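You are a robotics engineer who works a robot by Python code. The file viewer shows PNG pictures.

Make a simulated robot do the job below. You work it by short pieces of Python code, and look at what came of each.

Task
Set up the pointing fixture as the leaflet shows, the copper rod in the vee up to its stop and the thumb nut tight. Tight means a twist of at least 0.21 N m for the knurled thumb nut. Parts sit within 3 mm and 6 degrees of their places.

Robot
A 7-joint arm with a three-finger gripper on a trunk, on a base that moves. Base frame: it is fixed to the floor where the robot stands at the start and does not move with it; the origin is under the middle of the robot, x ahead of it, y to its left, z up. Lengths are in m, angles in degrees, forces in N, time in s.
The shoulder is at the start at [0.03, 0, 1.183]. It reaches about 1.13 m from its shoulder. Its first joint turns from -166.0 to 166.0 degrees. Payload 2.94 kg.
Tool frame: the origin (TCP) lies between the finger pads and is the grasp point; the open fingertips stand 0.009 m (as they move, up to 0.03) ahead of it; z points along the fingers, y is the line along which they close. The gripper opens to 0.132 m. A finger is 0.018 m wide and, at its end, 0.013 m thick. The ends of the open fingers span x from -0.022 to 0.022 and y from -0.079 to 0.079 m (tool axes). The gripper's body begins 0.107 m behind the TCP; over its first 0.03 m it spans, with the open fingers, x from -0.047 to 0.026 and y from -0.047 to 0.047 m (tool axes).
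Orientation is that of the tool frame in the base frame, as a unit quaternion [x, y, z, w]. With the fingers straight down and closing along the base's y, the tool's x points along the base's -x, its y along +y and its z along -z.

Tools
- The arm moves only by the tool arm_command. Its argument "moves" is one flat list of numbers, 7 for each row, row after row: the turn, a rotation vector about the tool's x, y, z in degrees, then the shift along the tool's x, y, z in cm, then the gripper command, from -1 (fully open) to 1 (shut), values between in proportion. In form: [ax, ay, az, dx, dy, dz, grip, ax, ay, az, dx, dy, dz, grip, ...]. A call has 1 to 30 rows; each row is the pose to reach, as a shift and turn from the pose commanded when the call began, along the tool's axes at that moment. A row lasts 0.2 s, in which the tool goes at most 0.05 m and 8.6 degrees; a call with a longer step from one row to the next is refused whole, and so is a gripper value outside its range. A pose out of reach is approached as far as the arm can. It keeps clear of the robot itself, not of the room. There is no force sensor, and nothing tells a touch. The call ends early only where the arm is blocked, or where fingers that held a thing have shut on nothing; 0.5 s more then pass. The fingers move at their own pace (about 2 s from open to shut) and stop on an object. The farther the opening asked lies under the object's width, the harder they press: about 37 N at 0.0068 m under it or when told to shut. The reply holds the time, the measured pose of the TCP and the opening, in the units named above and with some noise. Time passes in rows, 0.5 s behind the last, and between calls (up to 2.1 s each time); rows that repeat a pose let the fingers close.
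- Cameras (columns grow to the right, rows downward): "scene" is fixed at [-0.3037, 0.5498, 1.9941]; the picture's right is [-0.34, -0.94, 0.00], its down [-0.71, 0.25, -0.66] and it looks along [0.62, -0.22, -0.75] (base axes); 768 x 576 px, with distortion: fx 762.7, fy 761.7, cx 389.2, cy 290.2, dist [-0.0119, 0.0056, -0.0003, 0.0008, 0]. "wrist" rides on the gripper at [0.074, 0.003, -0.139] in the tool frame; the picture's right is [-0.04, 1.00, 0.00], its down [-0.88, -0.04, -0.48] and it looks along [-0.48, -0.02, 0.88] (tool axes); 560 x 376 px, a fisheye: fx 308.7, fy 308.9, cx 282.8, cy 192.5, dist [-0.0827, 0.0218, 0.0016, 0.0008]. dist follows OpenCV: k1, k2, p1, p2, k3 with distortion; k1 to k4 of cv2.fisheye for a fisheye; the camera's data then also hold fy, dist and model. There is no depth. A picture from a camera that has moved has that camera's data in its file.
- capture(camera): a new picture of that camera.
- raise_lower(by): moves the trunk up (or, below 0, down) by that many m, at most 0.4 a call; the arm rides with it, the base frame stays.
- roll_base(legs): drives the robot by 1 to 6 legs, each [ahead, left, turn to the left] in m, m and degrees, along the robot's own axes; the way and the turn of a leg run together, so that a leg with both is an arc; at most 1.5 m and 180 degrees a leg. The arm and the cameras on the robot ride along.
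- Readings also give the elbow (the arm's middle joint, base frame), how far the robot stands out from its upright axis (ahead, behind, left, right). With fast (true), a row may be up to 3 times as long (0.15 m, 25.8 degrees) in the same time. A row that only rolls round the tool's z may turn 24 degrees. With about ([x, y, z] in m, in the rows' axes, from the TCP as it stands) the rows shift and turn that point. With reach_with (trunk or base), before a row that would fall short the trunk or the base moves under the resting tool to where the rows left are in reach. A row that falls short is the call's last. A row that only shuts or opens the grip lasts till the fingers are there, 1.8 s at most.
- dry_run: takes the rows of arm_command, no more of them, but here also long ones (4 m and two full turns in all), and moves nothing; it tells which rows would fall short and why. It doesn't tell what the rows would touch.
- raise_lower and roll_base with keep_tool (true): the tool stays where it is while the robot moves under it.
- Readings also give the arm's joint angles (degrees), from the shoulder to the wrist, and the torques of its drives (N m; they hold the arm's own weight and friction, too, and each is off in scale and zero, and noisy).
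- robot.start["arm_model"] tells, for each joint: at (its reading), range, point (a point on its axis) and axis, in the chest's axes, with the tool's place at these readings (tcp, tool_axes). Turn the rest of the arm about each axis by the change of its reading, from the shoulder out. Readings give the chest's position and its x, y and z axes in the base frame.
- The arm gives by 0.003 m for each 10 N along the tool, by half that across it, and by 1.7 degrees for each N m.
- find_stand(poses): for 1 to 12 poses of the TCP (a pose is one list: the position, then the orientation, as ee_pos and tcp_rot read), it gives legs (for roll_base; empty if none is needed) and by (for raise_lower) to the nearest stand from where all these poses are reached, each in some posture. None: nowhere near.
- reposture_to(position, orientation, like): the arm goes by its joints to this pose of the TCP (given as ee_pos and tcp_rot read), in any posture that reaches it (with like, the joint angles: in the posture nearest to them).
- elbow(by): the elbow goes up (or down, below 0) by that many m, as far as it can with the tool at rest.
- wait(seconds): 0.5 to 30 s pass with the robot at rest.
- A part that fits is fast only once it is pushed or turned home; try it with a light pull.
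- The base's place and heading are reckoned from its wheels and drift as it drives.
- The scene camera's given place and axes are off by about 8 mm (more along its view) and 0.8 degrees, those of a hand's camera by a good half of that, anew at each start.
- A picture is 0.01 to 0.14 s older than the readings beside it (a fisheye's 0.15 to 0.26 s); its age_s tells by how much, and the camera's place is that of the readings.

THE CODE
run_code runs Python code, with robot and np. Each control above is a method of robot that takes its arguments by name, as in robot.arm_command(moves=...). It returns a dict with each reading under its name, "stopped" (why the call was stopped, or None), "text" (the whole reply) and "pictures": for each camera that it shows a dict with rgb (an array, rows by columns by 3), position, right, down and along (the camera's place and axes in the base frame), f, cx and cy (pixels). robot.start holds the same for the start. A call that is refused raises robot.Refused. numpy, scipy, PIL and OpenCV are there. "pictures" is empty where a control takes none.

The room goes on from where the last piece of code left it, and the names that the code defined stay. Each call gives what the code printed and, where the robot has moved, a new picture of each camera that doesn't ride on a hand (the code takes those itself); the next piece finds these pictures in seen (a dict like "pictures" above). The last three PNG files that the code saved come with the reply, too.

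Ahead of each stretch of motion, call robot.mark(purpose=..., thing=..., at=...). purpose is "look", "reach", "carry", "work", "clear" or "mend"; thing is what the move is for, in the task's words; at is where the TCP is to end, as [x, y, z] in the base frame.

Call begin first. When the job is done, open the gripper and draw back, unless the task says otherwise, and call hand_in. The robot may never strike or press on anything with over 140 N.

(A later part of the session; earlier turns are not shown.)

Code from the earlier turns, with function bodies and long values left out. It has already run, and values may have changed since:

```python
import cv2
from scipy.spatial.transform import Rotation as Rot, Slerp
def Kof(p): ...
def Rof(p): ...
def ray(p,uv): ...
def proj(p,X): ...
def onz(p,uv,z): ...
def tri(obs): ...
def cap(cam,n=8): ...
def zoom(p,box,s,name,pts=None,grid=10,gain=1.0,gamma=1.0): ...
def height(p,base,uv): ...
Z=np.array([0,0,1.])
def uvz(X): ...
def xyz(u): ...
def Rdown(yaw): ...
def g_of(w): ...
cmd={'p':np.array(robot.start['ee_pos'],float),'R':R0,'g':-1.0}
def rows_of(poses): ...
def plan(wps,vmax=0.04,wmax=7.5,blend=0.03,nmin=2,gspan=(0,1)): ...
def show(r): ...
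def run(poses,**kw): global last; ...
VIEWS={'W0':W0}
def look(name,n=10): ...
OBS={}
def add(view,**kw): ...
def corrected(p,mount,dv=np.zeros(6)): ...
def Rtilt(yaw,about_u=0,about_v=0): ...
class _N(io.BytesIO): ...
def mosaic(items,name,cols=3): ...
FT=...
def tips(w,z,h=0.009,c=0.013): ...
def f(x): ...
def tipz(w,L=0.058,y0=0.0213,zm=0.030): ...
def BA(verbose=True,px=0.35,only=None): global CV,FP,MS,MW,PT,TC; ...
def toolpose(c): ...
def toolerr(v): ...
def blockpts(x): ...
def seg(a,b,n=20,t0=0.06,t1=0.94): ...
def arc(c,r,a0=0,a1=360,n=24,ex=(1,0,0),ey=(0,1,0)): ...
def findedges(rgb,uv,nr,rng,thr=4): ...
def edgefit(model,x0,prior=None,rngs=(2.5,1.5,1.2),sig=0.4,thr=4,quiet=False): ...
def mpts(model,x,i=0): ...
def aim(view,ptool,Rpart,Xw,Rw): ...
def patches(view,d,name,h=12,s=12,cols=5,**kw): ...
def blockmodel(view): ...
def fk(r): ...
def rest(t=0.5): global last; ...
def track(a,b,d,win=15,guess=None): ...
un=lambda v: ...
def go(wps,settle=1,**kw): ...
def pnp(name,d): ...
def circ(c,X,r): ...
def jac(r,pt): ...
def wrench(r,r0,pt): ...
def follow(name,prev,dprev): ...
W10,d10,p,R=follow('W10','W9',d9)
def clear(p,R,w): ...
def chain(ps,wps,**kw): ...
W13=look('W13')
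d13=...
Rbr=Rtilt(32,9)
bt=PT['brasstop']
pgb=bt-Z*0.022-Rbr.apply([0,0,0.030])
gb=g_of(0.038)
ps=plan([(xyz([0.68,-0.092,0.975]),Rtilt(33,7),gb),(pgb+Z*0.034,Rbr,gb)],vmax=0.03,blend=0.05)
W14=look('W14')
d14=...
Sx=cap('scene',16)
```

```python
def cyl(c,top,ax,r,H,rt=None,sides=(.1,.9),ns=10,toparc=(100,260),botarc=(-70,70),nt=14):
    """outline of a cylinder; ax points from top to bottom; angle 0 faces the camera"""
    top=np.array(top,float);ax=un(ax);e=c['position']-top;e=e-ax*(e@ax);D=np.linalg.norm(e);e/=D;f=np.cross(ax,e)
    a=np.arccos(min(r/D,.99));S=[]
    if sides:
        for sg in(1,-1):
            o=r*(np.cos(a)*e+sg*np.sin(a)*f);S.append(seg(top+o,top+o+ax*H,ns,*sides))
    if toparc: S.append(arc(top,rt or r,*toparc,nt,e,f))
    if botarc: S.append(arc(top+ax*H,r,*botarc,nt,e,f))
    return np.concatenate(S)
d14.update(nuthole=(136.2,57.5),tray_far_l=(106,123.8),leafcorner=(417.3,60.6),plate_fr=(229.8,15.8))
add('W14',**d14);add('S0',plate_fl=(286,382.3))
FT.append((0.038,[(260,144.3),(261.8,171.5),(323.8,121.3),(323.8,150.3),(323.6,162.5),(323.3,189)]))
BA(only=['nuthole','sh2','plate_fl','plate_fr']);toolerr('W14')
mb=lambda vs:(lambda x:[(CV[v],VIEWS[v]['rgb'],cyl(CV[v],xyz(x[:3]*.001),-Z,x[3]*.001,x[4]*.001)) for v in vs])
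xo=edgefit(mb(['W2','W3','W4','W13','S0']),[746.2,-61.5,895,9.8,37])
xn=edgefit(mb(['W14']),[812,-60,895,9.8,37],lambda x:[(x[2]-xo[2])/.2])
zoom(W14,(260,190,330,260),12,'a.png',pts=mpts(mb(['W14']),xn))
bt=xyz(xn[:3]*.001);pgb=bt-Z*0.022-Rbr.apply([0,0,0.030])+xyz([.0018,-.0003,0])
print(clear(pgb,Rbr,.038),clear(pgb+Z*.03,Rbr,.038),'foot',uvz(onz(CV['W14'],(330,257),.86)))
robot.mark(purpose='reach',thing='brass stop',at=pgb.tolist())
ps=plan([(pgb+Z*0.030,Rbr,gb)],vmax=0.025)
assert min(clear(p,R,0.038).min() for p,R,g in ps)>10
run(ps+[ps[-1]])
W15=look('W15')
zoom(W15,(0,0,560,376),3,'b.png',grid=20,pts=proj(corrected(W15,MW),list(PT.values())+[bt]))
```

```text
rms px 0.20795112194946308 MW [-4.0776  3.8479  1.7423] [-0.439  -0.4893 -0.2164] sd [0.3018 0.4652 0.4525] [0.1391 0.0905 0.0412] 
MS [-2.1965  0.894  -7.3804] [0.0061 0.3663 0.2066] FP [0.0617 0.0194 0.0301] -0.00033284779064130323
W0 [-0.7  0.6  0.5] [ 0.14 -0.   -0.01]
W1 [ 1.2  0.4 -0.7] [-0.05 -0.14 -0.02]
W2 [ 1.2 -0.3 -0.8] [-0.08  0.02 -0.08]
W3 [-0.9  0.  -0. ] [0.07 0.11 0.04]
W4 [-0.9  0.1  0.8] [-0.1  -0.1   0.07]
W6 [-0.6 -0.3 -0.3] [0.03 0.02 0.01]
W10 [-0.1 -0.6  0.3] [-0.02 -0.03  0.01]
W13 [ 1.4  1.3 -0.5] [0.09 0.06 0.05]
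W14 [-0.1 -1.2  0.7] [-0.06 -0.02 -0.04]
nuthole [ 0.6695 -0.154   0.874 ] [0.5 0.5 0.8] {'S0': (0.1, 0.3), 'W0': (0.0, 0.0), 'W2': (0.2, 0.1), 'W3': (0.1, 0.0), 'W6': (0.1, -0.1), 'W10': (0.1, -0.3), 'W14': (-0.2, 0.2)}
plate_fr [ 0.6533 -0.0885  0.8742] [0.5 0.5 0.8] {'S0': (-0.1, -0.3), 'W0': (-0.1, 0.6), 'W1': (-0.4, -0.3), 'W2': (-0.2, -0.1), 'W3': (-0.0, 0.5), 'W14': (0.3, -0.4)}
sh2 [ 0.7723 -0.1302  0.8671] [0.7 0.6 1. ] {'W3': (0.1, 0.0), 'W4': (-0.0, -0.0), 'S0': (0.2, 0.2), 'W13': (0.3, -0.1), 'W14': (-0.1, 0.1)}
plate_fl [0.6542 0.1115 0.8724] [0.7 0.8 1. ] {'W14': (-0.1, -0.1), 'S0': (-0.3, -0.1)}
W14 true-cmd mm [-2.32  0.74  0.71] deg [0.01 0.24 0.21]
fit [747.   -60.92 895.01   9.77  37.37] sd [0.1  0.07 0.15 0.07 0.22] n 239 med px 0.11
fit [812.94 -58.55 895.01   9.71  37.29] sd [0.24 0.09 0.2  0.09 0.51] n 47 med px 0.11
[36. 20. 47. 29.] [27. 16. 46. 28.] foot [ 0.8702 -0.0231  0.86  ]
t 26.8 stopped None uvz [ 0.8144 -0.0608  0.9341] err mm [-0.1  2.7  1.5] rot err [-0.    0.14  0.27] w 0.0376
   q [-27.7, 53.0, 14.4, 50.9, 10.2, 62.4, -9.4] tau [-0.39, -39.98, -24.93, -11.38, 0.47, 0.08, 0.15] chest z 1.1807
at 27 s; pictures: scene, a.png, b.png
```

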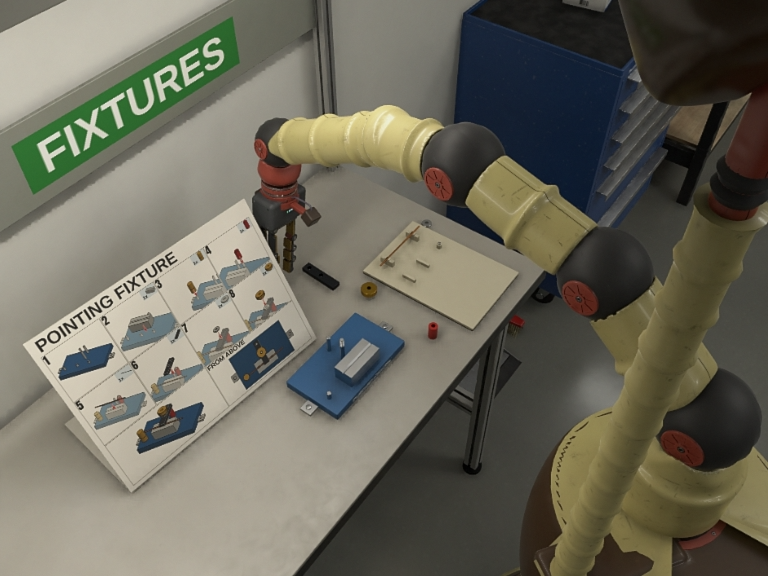

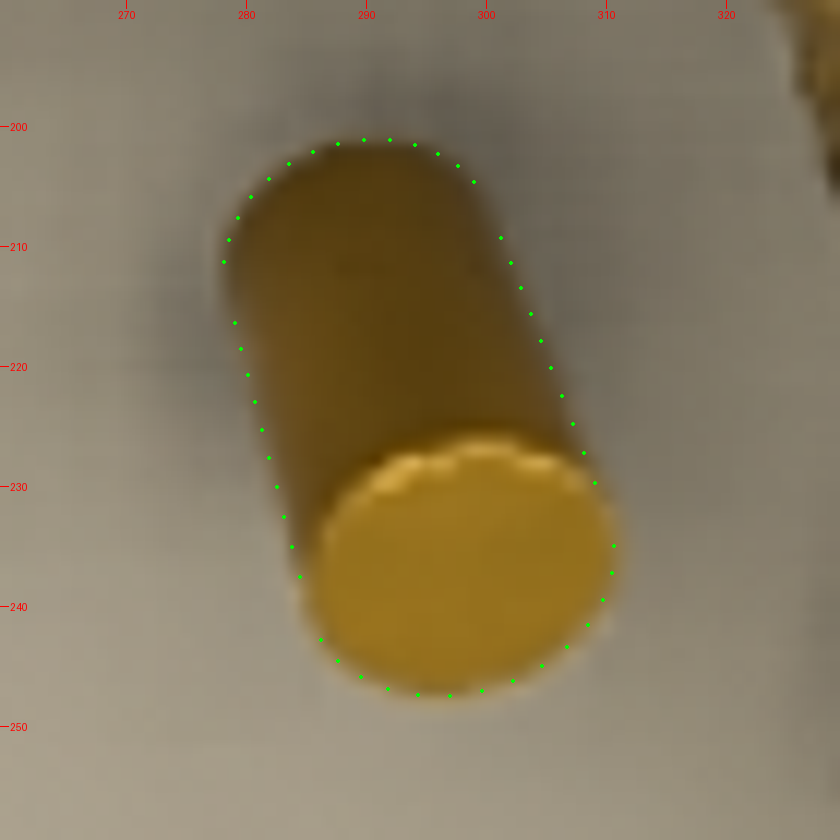

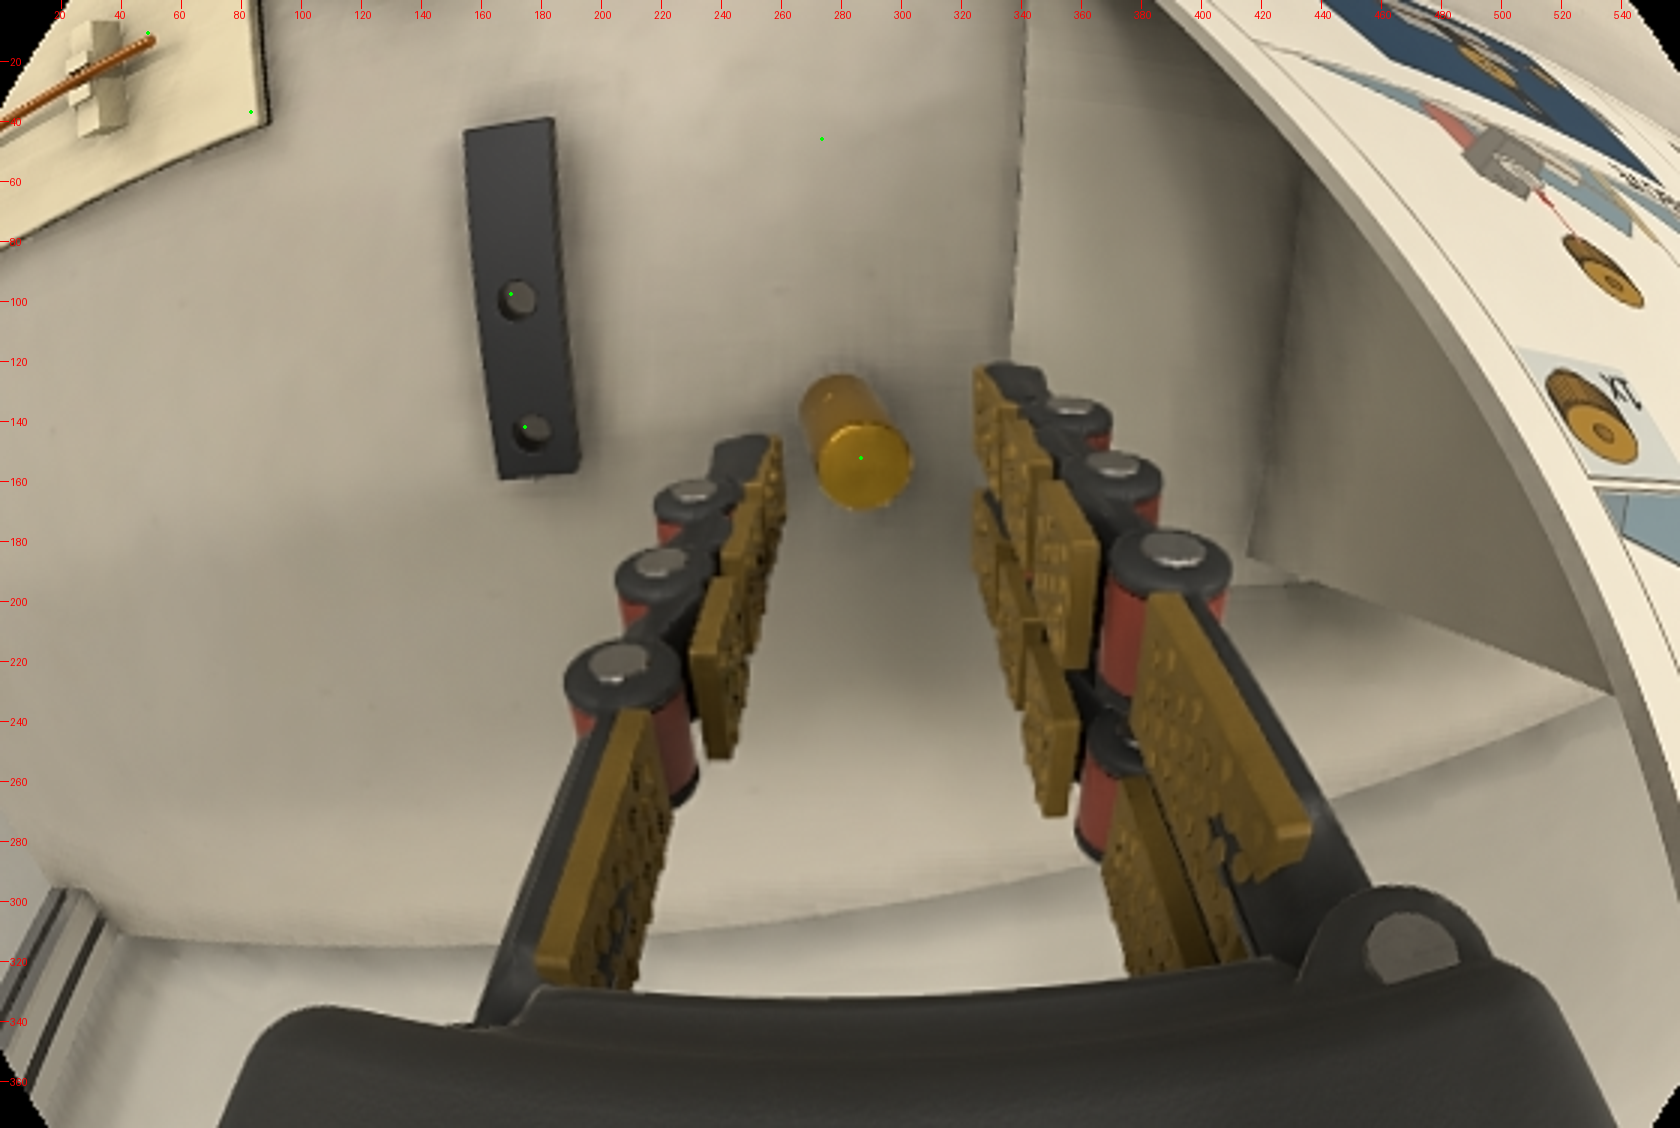

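```python
d15=dict(sh2=(171.7,99.7),sh1=(176.6,143.9),rodend2=(50.3,12.8),tray_far_l=(85.3,40.6))
p,R=pnp('W15',d15)
x15=edgefit(mb(['W15']),np.r_[uvz(onz(CV['W15'],(287.8,155),.895))*1000,9.77,37.3],lambda x:[(x[2]-895)/.5,(x[3]-9.77)/.1,(x[4]-37.3)/.3])
bt=xyz(x15[:3]*.001);print('in tool',R.inv().apply(bt-p))
pg,Rg=aim('W15',[0,0,0.028],Rot.identity(),bt-Z*0.020,Rbr)
print(uvz(pg-cmd['p']))
assert np.linalg.norm((pg-cmd['p'])[:2])<0.005
ps=plan([(pg+Z*.012,Rg,gb),(pg,Rg,gb)],vmax=0.014)
run(ps+[(pg,Rg,g_of(0.008))])
W16=look('W16')
zoom(W16,(220,100,380,260),8,'a.png')
```

```text
pnp dv [-1.27 -1.73  1.16] [-0.02  0.01 -0.08] res {'sh2': 0.1, 'sh1': 0.1, 'rodend2': 0.2, 'tray_far_l': 1.4}
W15 true-cmd mm [-3.06  1.79  0.69] deg [-0.07  0.27  0.2 ]
fit [813.71 -58.51 894.99   9.26  40.82] sd [0.28 0.12 0.5  0.11 1.08] n 45 med px 0.24
in tool [-0.0023 -0.0027  0.0384]
[ 0.002  -0.0011 -0.0307]
t 29.0 stopped None uvz [ 0.8162 -0.0629  0.9018] err mm [-0.4  1.8 -0.2] rot err [ 0.22  0.24 -0.13] w 0.0196
   q [-27.5, 55.2, 15.1, 50.1, 10.8, 60.2, -9.7] tau [-0.7, -38.68, -24.81, -11.88, 0.33, 0.05, 0.08] chest z 1.1807
at 29 s; pictures: scene, a.png
```

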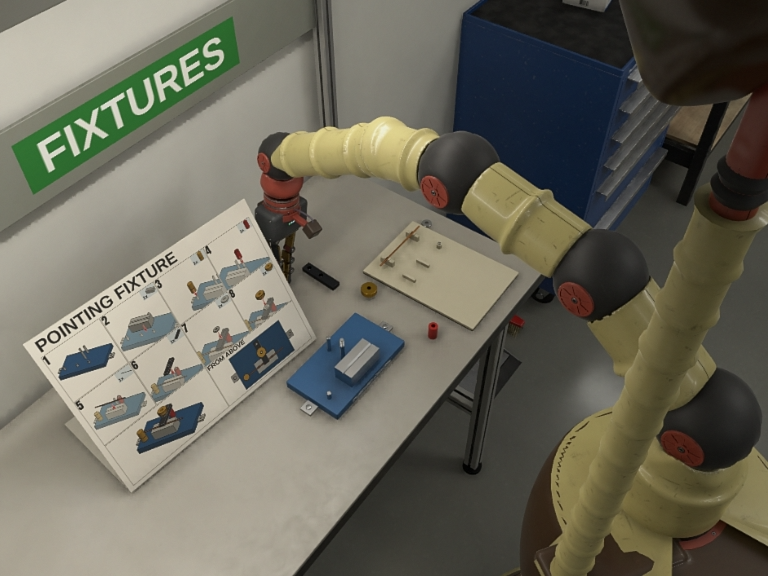

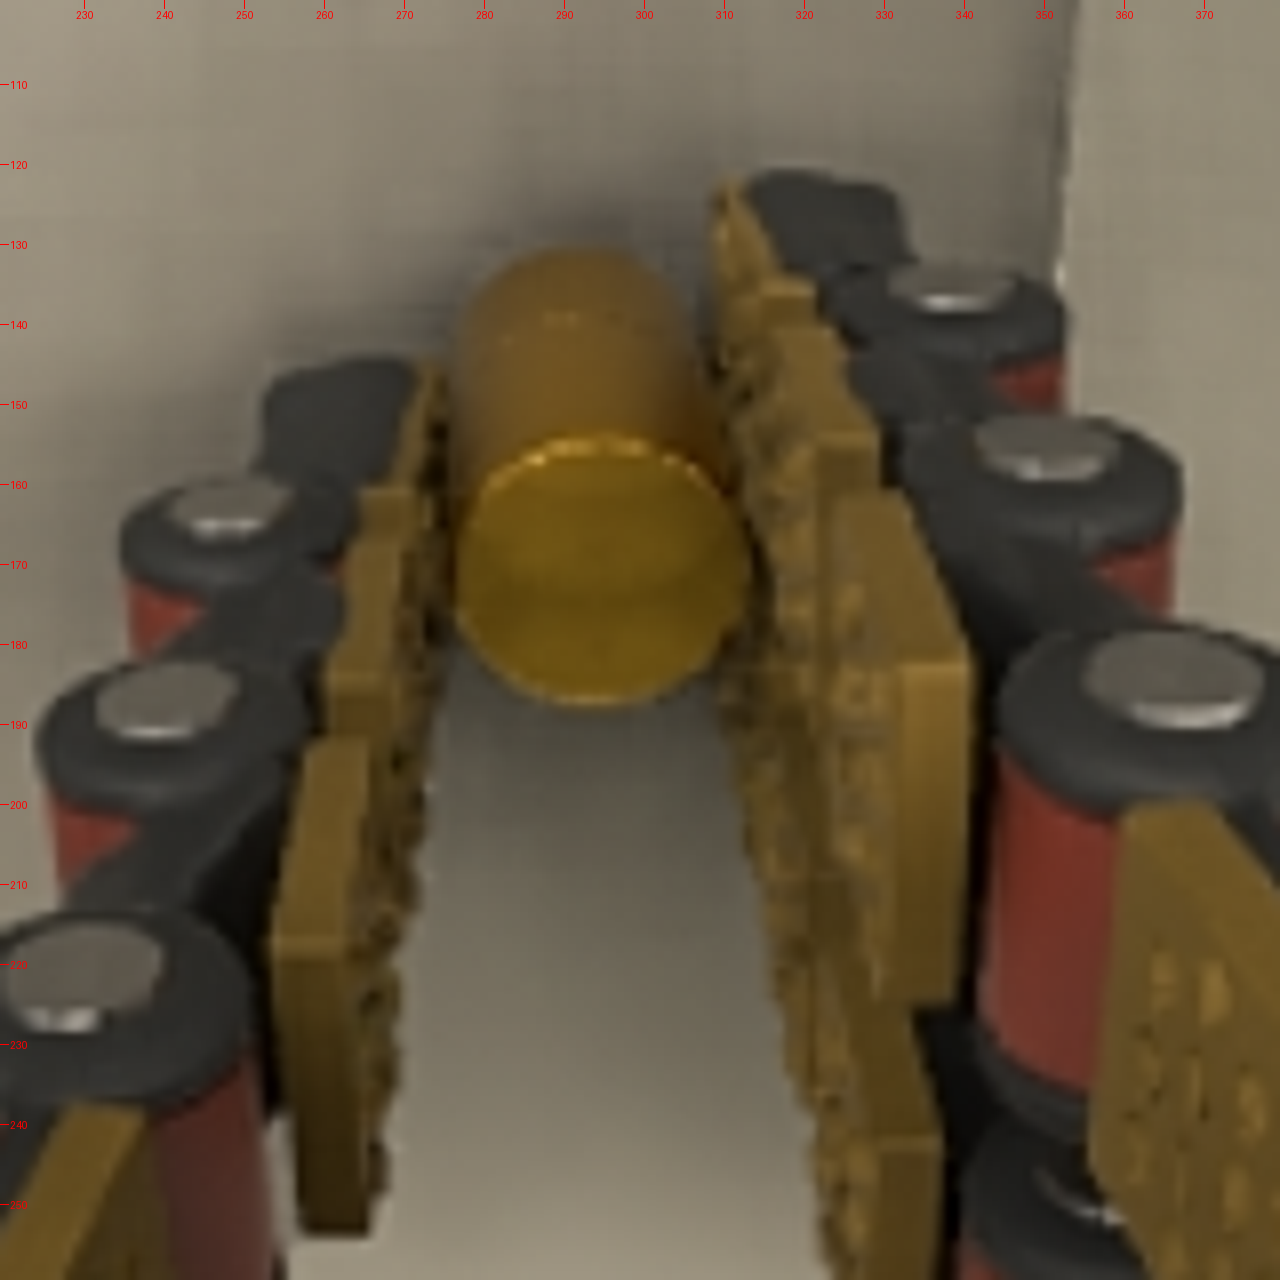

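```python
gs=cmd['g'];Rf=Rdown(33.5)
robot.mark(purpose='carry',thing='brass stop',at=xyz([0.571,0.091,0.920]).tolist())
ps=plan([(xyz([0.805,-0.080,0.965]),Rbr,gs),(xyz([0.66,-0.075,1.0]),Rtilt(33,4),gs),(xyz([0.572,0.088,1.0]),Rf,gs),(xyz([0.572,0.0905,0.950]),Rf,gs)],vmax=0.033,blend=0.05)
print([float(clear(p,R,0.02).min()) for p,R,g in ps]);print([tuple(np.round(uvz(p),3).tolist()) for p,R,g in ps])
assert min(clear(p,R,0.02).min() for p,R,g in ps)>14
assert min(np.linalg.norm(p-Z*.046-PT['studtop']) for p,R,g in ps)>0.02
run(ps+[ps[-1]])
W17=look('W17',16)
zoom(W17,(0,0,560,376),3,'a.png',grid=20,pts=proj(corrected(W17,MW),list(PT.values())))
zoom(W17,(250,100,340,200),12,'b.png')
S17=cap('scene',16);zoom(S17,(290,330,380,420),12,'c.png',gain=1.4)
```

```text
[22.0, 24.0, 29.0, 29.0, 29.0, 33.0, 41.0, 55.0, 70.0, 83.0, 97.0, 112.0, 124.0, 125.0, 115.0, 111.0]
[(0.815, -0.067, 0.911), (0.811, -0.072, 0.932), (0.799, -0.077, 0.956), (0.775, -0.079, 0.971), (0.745, -0.078, 0.98), (0.713, -0.077, 0.987), (0.684, -0.072, 0.994), (0.659, -0.059, 0.998), (0.64, -0.037, 1.0), (0.624, -0.009, 1.0), (0.609, 0.019, 1.0), (0.594, 0.048, 1.0), (0.58, 0.073, 0.996), (0.572, 0.088, 0.98), (0.572, 0.09, 0.959), (0.572, 0.09, 0.95)]
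t 32.8 stopped None uvz [0.5723 0.0918 0.9518] err mm [0.3 1.3 1.8] rot err [ 0.    0.   -0.26] w 0.0196
   q [-45.2, 16.3, 31.8, 92.6, 0.0, 39.0, 11.9] tau [-1.08, -26.87, -21.43, -9.27, 0.0, -0.09, 0.18] chest z 1.1827
at 33 s; pictures: scene, a.png, b.png, c.png
```

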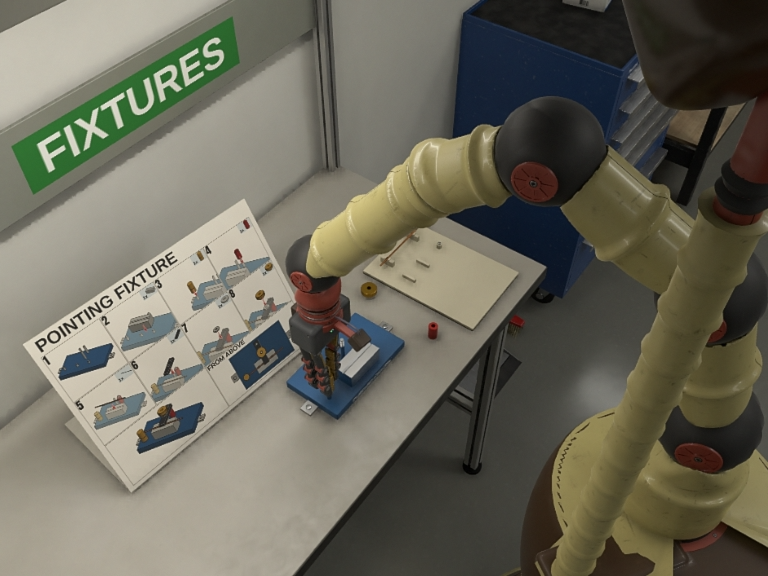

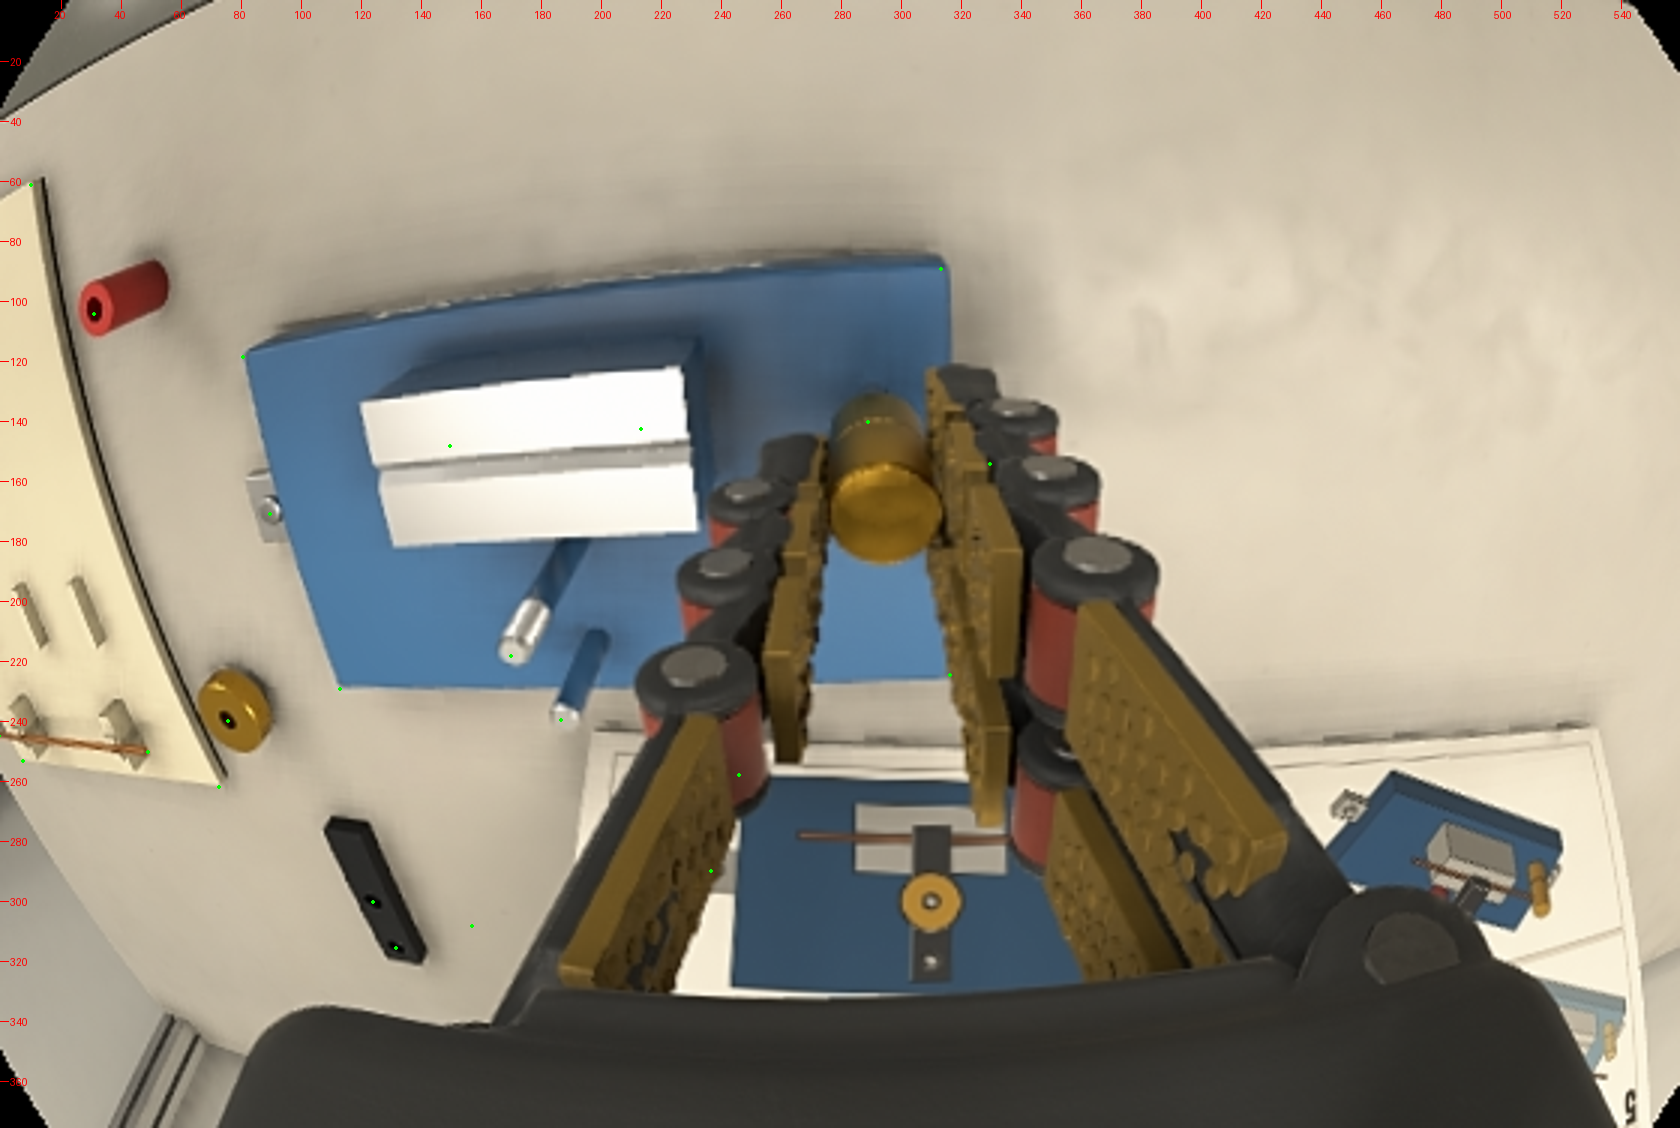

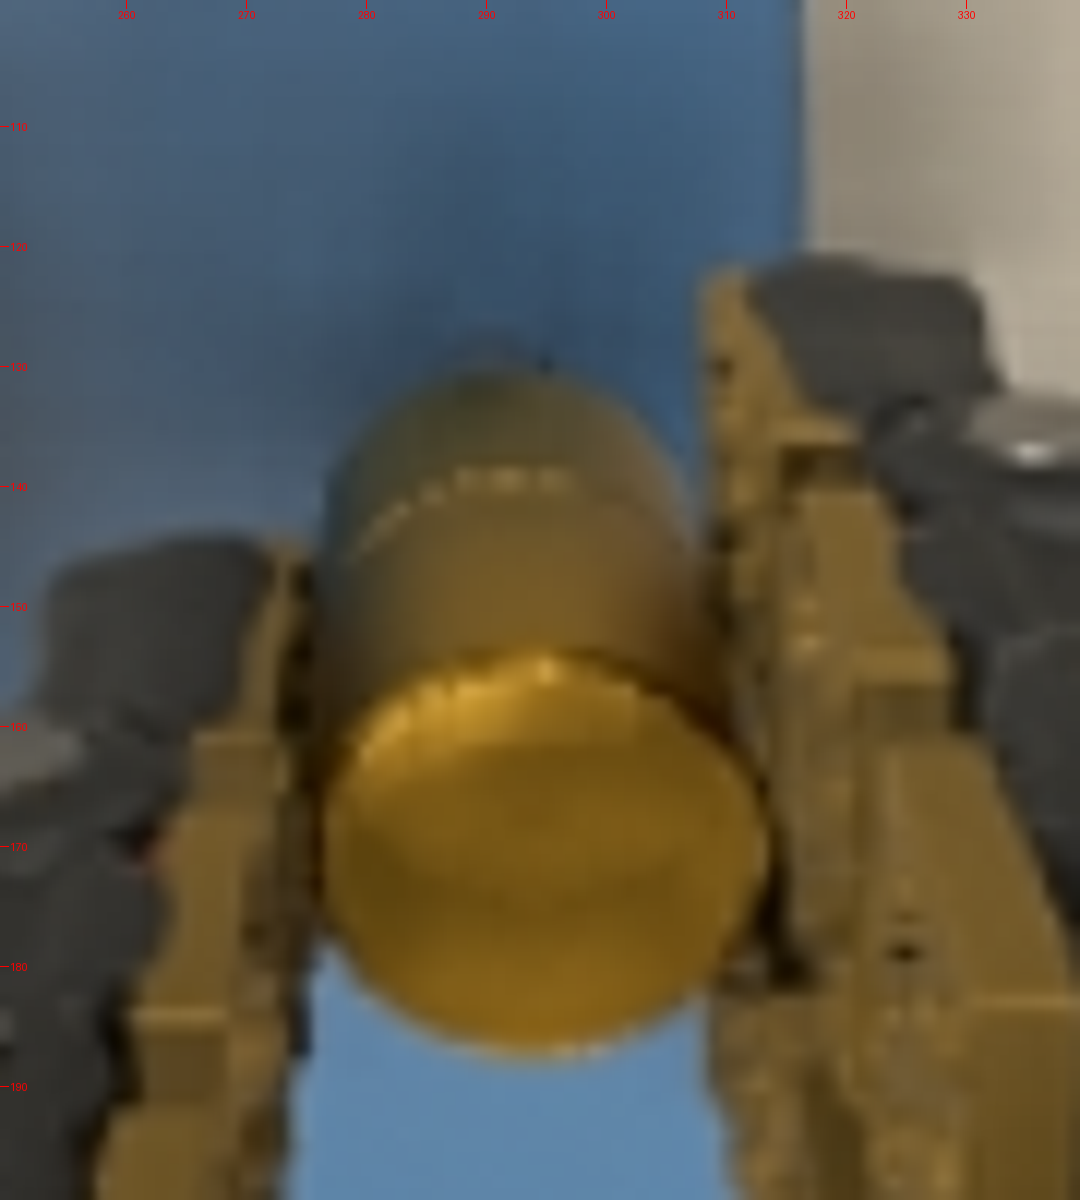

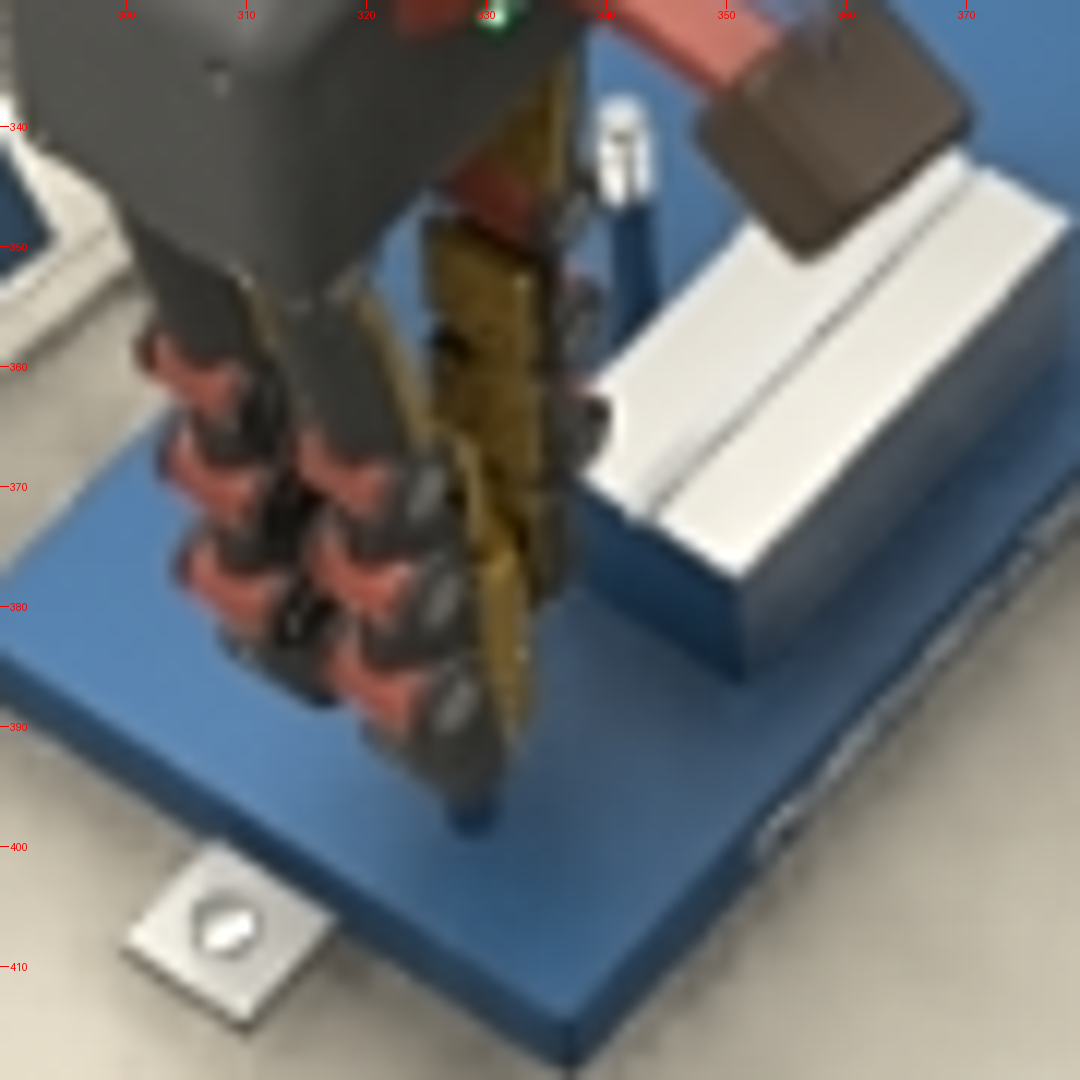

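```python
d17=dict(plate_nr=(81.3,116.7),plate_nl=(316.2,87.5),plate_fr=(113,229),screwR=(89.8,169.6),redtop=(31.3,102.5),tray_near_l=(10.4,59.7),nuthole=(75.7,239.3),rodend2=(48.8,250),tray_far_l=(72.6,261.8),sh2=(124,300),sh1=(131.8,315.3),studtop=(171.3,217),heeltop=(187.8,238.8))
def blob(v,uv,r,dark=True):
    g=v['rgb'].mean(2);u,w=uv
    for i in range(3):
        Y,X=np.mgrid[int(w)-r-1:int(w)+r+2,int(u)-r-1:int(u)+r+2];m=(X-u)**2+(Y-w)**2<=r*r;a=g[Y,X]*(-1 if dark else 1)
        lo,hi=np.percentile(a[m],15),np.percentile(a[m],95);wt=np.clip((a-lo)/(hi-lo)*2-.5,0,1)*m;u,w=(wt*X).sum()/wt.sum(),(wt*Y).sum()/wt.sum()
    return (u,w)
d17['redtop']=blob(W17,d17['redtop'],5);d17['nuthole']=blob(W17,d17['nuthole'],5)
patches(W17,d17,'a.png')
```

```text
['plate_nr', 'plate_nl', 'plate_fr', 'screwR', 'redtop', 'tray_near_l', 'nuthole', 'rodend2', 'tray_far_l', 'sh2', 'sh1', 'studtop', 'heeltop']
at 33 s; pictures: a.png
```

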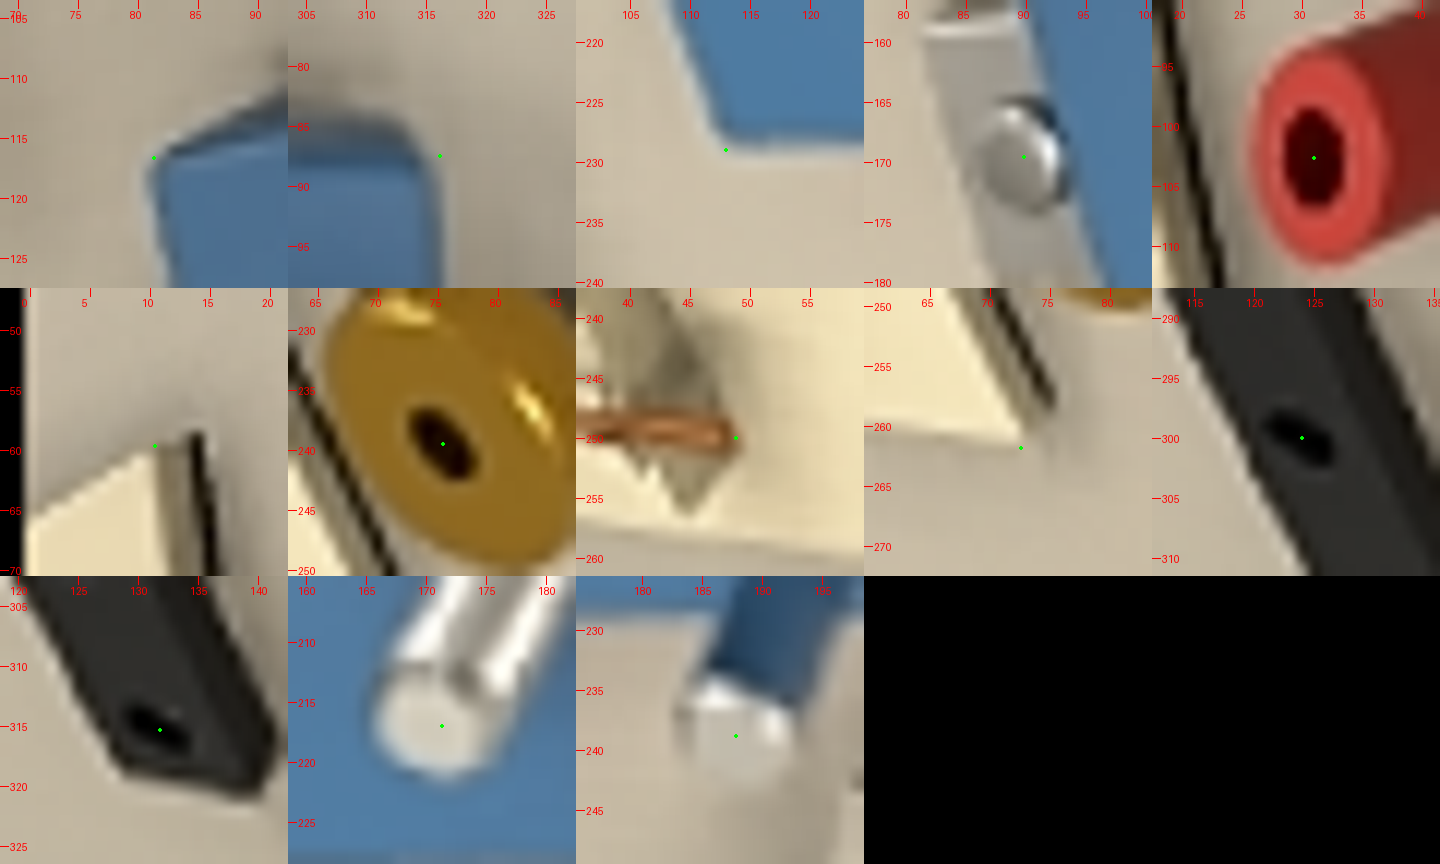

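```python
d17.update(plate_nr=(80.6,116.9),plate_nl=(316,87.8),plate_fr=(112.6,229),screwR=(89.5,169.7),studtop=(170.5,216.9),heeltop=(187.7,239),rodend2=(49,249.8),sh2=(123.8,300),sh1=(131.6,315.2))
add('W17',**d17);add('W15',sh2=d15['sh2'],sh1=d15['sh1'],rodend2=d15['rodend2'])
BA(only=['stoptop','studtop','heeltop','plate_nr','plate_nl','plate_fr','plate_fl']);toolerr('W17')
import itertools
def handmask(w,extra=()):
    M=np.zeros((376,560),np.uint8);M[316:]=1;M[292:,430:500]=1;z=tipz(w)
    boxes=[((-.011,-w/2-.02,z-.085),(.011,-w/2,z)),((-.023,w/2,z-.085),(.024,w/2+.02,z))]+list(extra)
    hs=[np.array(list(itertools.product(*zip(lo,hi)))) for lo,hi in boxes]
    for s_,xr in((-1,.011),(1,.024)):
        hs.append(np.array([(x,s_*y,zz) for x in(-xr,xr) for y,zz in[(w/2,z-.075),(w/2+.02,z-.075),(.02,-.107),(.042,-.107)]]))
    for h in hs:
        h=np.array([a+(b-a)*t for a in h for b in h for t in(0,.25,.5)])
        cv2.fillConvexPoly(M,cv2.convexHull(np.round(proj(TC,h)).astype(np.int32)),1)
    return cv2.dilate(M,np.ones((5,5),np.uint8))
FN=['ou','ov','oz','yaw','back','right','left','bf','bl','bw','bL','bh','byaw','sf','sl','sh','sr','tf','th','tr','hf','hl','hh','hr']
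FX=dict(zip(FN,[570.8,11.3,873.5,33.55,83,-99.7,99.7,0,0,18.9,39.8,32,0,0,80.5,16,3.9,33.3,57,4,64.8,0,39,3.8]))
def ff(F):
    A=Rot.from_euler('z',F['yaw'],degrees=True).as_matrix();O=xyz([F['ou'],F['ov'],F['oz']])*.001
    return lambda f,l,z:O+A@np.array([f,l,z])*.001
def fixsamples(c,F,parts):
    w=ff(F);S=[]
    if 'p' in parts: S+=[seg(w(F['back'],F['right'],0),w(F['back'],F['left'],0),50,.02,.98),seg(w(-33,F['right'],0),w(F['back'],F['right'],0),24),seg(w(-33,F['left'],0),w(F['back'],F['left'],0),24)]
    if 'b' in parts:
        a=np.radians(F['byaw']);q=[w(F['bf']+i*F['bw']-a*j*F['bL'],F['bl']+j*F['bL']+a*i*F['bw'],F['bh']) for i,j in[(-1,-1),(-1,1),(1,1),(1,-1)]]
        S+=[seg(q[i],q[(i+1)%4],[20,10][i%2]) for i in range(4)]
    if 's' in parts: S.append(cyl(c,w(F['sf'],F['sl'],F['sh']),-Z,F['sr']*.001,F['sh']*.001,ns=4,sides=(.3,.9),nt=8))
    if 't' in parts: S.append(cyl(c,w(F['tf'],0,F['th']),-Z,F['tr']*.001,F['th']*.001,ns=12,sides=(.35,.7),nt=8,botarc=None,toparc=(120,240)))
    if 'h' in parts: S.append(cyl(c,w(F['hf'],F['hl'],F['hh']),-Z,F['hr']*.001,F['hh']*.001,ns=12,sides=(.12,.9),nt=6,toparc=None))
    return np.concatenate(S)
def visible(c,S,M):
    if M is None: return np.ones(len(S),bool)
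    uv=np.round(proj(c,S[:,:3])).astype(int);ok=(uv[:,0]>4)&(uv[:,0]<555)&(uv[:,1]>4)&(uv[:,1]<370)
    ok[ok]=M[uv[ok,1],uv[ok,0]]==0;return ok
held=[((-.021,-.041,.008),(.018,.04,.04))]
SPEC={'W4':('ps',handmask(.08,held)),'W10':('p',handmask(.08,held)),'W13':('pbsth',handmask(.096)),'W17':('pbth',handmask(.02,[((-.01,-.01,.008),(.01,.01,.046))])),'S0':('sth',None),'W1':('',None)}
del SPEC['W1']
vis={v:visible(CV[v],fixsamples(CV[v],FX,SPEC[v][0]),SPEC[v][1]) for v in SPEC}
wv=[v for v in SPEC if v!='S0'];sc6=np.r_[[.001]*3,[np.radians(.1)]*3];nF=len(FN)
def camsx(x):
    c={v:corrected(CV[v],np.zeros(6),x[nF+6*i:nF+6+6*i]*sc6) for i,v in enumerate(wv)};c['S0']=CV['S0'];return c
def jm(x):
    c=camsx(x);F=dict(zip(FN,x));return [(c[v],VIEWS[v]['rgb'],fixsamples(c[v],F,SPEC[v][0])[vis[v]]) for v in SPEC]
LM={v:([PT[k] for k in PT if v in OBS[k]],np.array([OBS[k][v] for k in PT if v in OBS[k]])) for v in wv}
def jp(x):
    c=camsx(x);F=dict(zip(FN,x))
    return np.concatenate([x[nF:],[F['sf']/.01,(F['hh']-39)/.5]]+[((proj(c[v],LM[v][0])-LM[v][1])/.3).ravel() for v in wv])
xj=edgefit(jm,np.r_[[FX[k] for k in FN],np.zeros(6*len(wv))],jp,quiet=True,rngs=(2.5,1.3),sig=.3)
FX=dict(zip(FN,xj));print({k:round(float(v),2) for k,v in FX.items()});print(xj[nF:].reshape(-1,6))
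zoom(W17,(70,70,350,260),6,'a.png',pts=mpts(jm,xj,3));zoom(W13,(160,50,440,220),6,'b.png',pts=mpts(jm,xj,2))
CV.update(camsx(xj));toolerr('W17')
def heldcyl(v,H,**kw): return lambda x:[(TC,v['rgb'],cyl(TC,x[:3]*.001,[np.radians(x[3]),np.radians(x[4]),1],x[5]*.001,H,**kw))]
for v in (W16,W17):
    m=heldcyl(v,.0373,sides=(.6,.95),ns=5,toparc=(100,260),nt=20)
    xh=edgefit(m,[0,0,8,0,0,9.77],lambda x:[(x[5]-9.77)/.07,(x[2]-7.5)/1,x[3]/1.])
    print('bottom',xh[:3]+37.3*un([np.radians(xh[3]),np.radians(xh[4]),1]))
zoom(W17,(260,115,330,195),12,'c.png',pts=mpts(m,xh))
```

```text
rms px 0.20759712254852977 MW [-4.2464  3.9622  1.7363] [-0.4041 -0.4379 -0.2167] sd [0.283  0.4246 0.452 ] [0.1248 0.0848 0.0405] 
MS [-1.9202  0.6622 -9.824 ] [-0.0137  0.3398  0.2   ] FP [0.0617 0.0194 0.0301] -0.0003288714672480907
W0 [-0.7  0.3  0.6] [ 0.12 -0.01 -0.02]
W1 [ 1.4  0.3 -0.6] [-0.05 -0.16 -0.02]
W2 [ 1.4 -0.3 -0.9] [-0.08  0.02 -0.09]
W3 [-0.7  0.  -0.2] [0.06 0.11 0.03]
W4 [-1.1  0.3  1. ] [-0.08 -0.11  0.08]
W6 [-0.9 -0.  -0.2] [0.05 0.01 0.03]
W10 [-0.4 -0.3  0.4] [ 0.01 -0.03  0.03]
W13 [ 1.1  1.6 -0.3] [0.1  0.05 0.05]
W14 [ 0.  -0.8  0.7] [-0.03 -0.01 -0.03]
W15 [-0.8 -1.1  0.3] [-0.05  0.03 -0.05]
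W17 [ 1.5  0.1 -0.6] [-0.04  0.01  0.06]
plate_nr [ 0.5375 -0.0876  0.8734] [0.4 0.4 0.8] {'S0': (0.4, -0.5), 'W0': (0.1, -0.2), 'W1': (-0.1, -0.3), 'W2': (0.2, 0.0), 'W4': (-0.2, 0.1), 'W6': (0.1, 0.0), 'W13': (-0.1, -0.0), 'W10': (0.2, -0.0), 'W17': (0.2, 0.1)}
plate_fr [ 0.6536 -0.0882  0.8742] [0.5 0.4 0.7] {'S0': (-0.1, -0.4), 'W0': (-0.1, 0.7), 'W1': (-0.4, -0.2), 'W2': (-0.2, 0.0), 'W3': (0.1, 0.6), 'W14': (0.2, -0.4), 'W17': (0.2, -0.3)}
plate_nl [0.5389 0.112  0.8726] [0.5 0.5 1. ] {'W4': (0.4, 0.0), 'S0': (-0.0, 0.1), 'W6': (-0.1, -0.2), 'W13': (0.1, 0.5), 'W10': (-0.1, -0.2), 'W17': (-0.3, 0.1)}
stoptop [0.5711 0.0926 0.8894] [0.5 0.6 1.1] {'W4': (0.1, -0.1), 'S0': (0.1, 0.1), 'W13': (-0.0, 0.2)}
studtop [0.6048 0.0116 0.9302] [0.5 0.4 0.9] {'S0': (-0.1, 0.1), 'W6': (-0.0, -0.0), 'W13': (-0.1, -0.3), 'W10': (-0.0, 0.1), 'W17': (0.0, 0.1)}
heeltop [0.6364 0.0115 0.9123] [0.6 0.5 0.9] {'S0': (-0.2, -0.1), 'W6': (0.0, -0.0), 'W13': (0.0, -0.0), 'W17': (-0.1, -0.0)}
plate_fl [0.6544 0.1123 0.8722] [0.7 0.7 1. ] {'W14': (-0.1, -0.1), 'S0': (-0.3, -0.1)}
W17 true-cmd mm [ 0.51  2.5  -0.33] deg [-0.05  0.07 -0.23]
{'ou': 570.73, 'ov': 11.82, 'oz': 873.7, 'yaw': 33.63, 'back': 83.77, 'right': -99.91, 'left': 99.96, 'bf': 0.12, 'bl': 0.41, 'bw': 19.21, 'bL': 40.26, 'bh': 30.57, 'byaw': -0.37, 'sf': 0.0, 'sl': 80.93, 'sh': 14.85, 'sr': 3.91, 'tf': 33.79, 'th': 55.89, 'tr': 3.81, 'hf': 66.03, 'hl': -0.12, 'hh': 39.0, 'hr': 3.72}
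[[-0.3689  0.1707 -0.1554 -0.2422 -0.5908  0.0089]
 [-0.0346 -0.108   0.035   0.1862 -0.0051  0.0873]
 [ 0.4209 -0.0892  0.2374  0.0442  0.8434  0.061 ]
 [ 0.1135  0.0479 -0.1501 -0.2794  0.0176  0.2271]]
W17 true-cmd mm [ 0.59  2.45 -0.5 ] deg [-0.07  0.09 -0.21]
fit [ 1.35  0.51  6.96  2.07 -1.09  9.8 ] sd [0.81 0.12 1.38 0.75 0.3  0.08] n 46 med px 0.2
bottom [ 2.6972 -0.2034 44.2317]
fit [ 2.1   0.53  7.43 -0.24 -0.98 10.21] sd [0.53 0.13 1.   0.73 0.3  0.17] n 44 med px 0.13
bottom [ 1.9403 -0.1061 44.7292]
at 33 s; pictures: a.png, b.png, c.png
```

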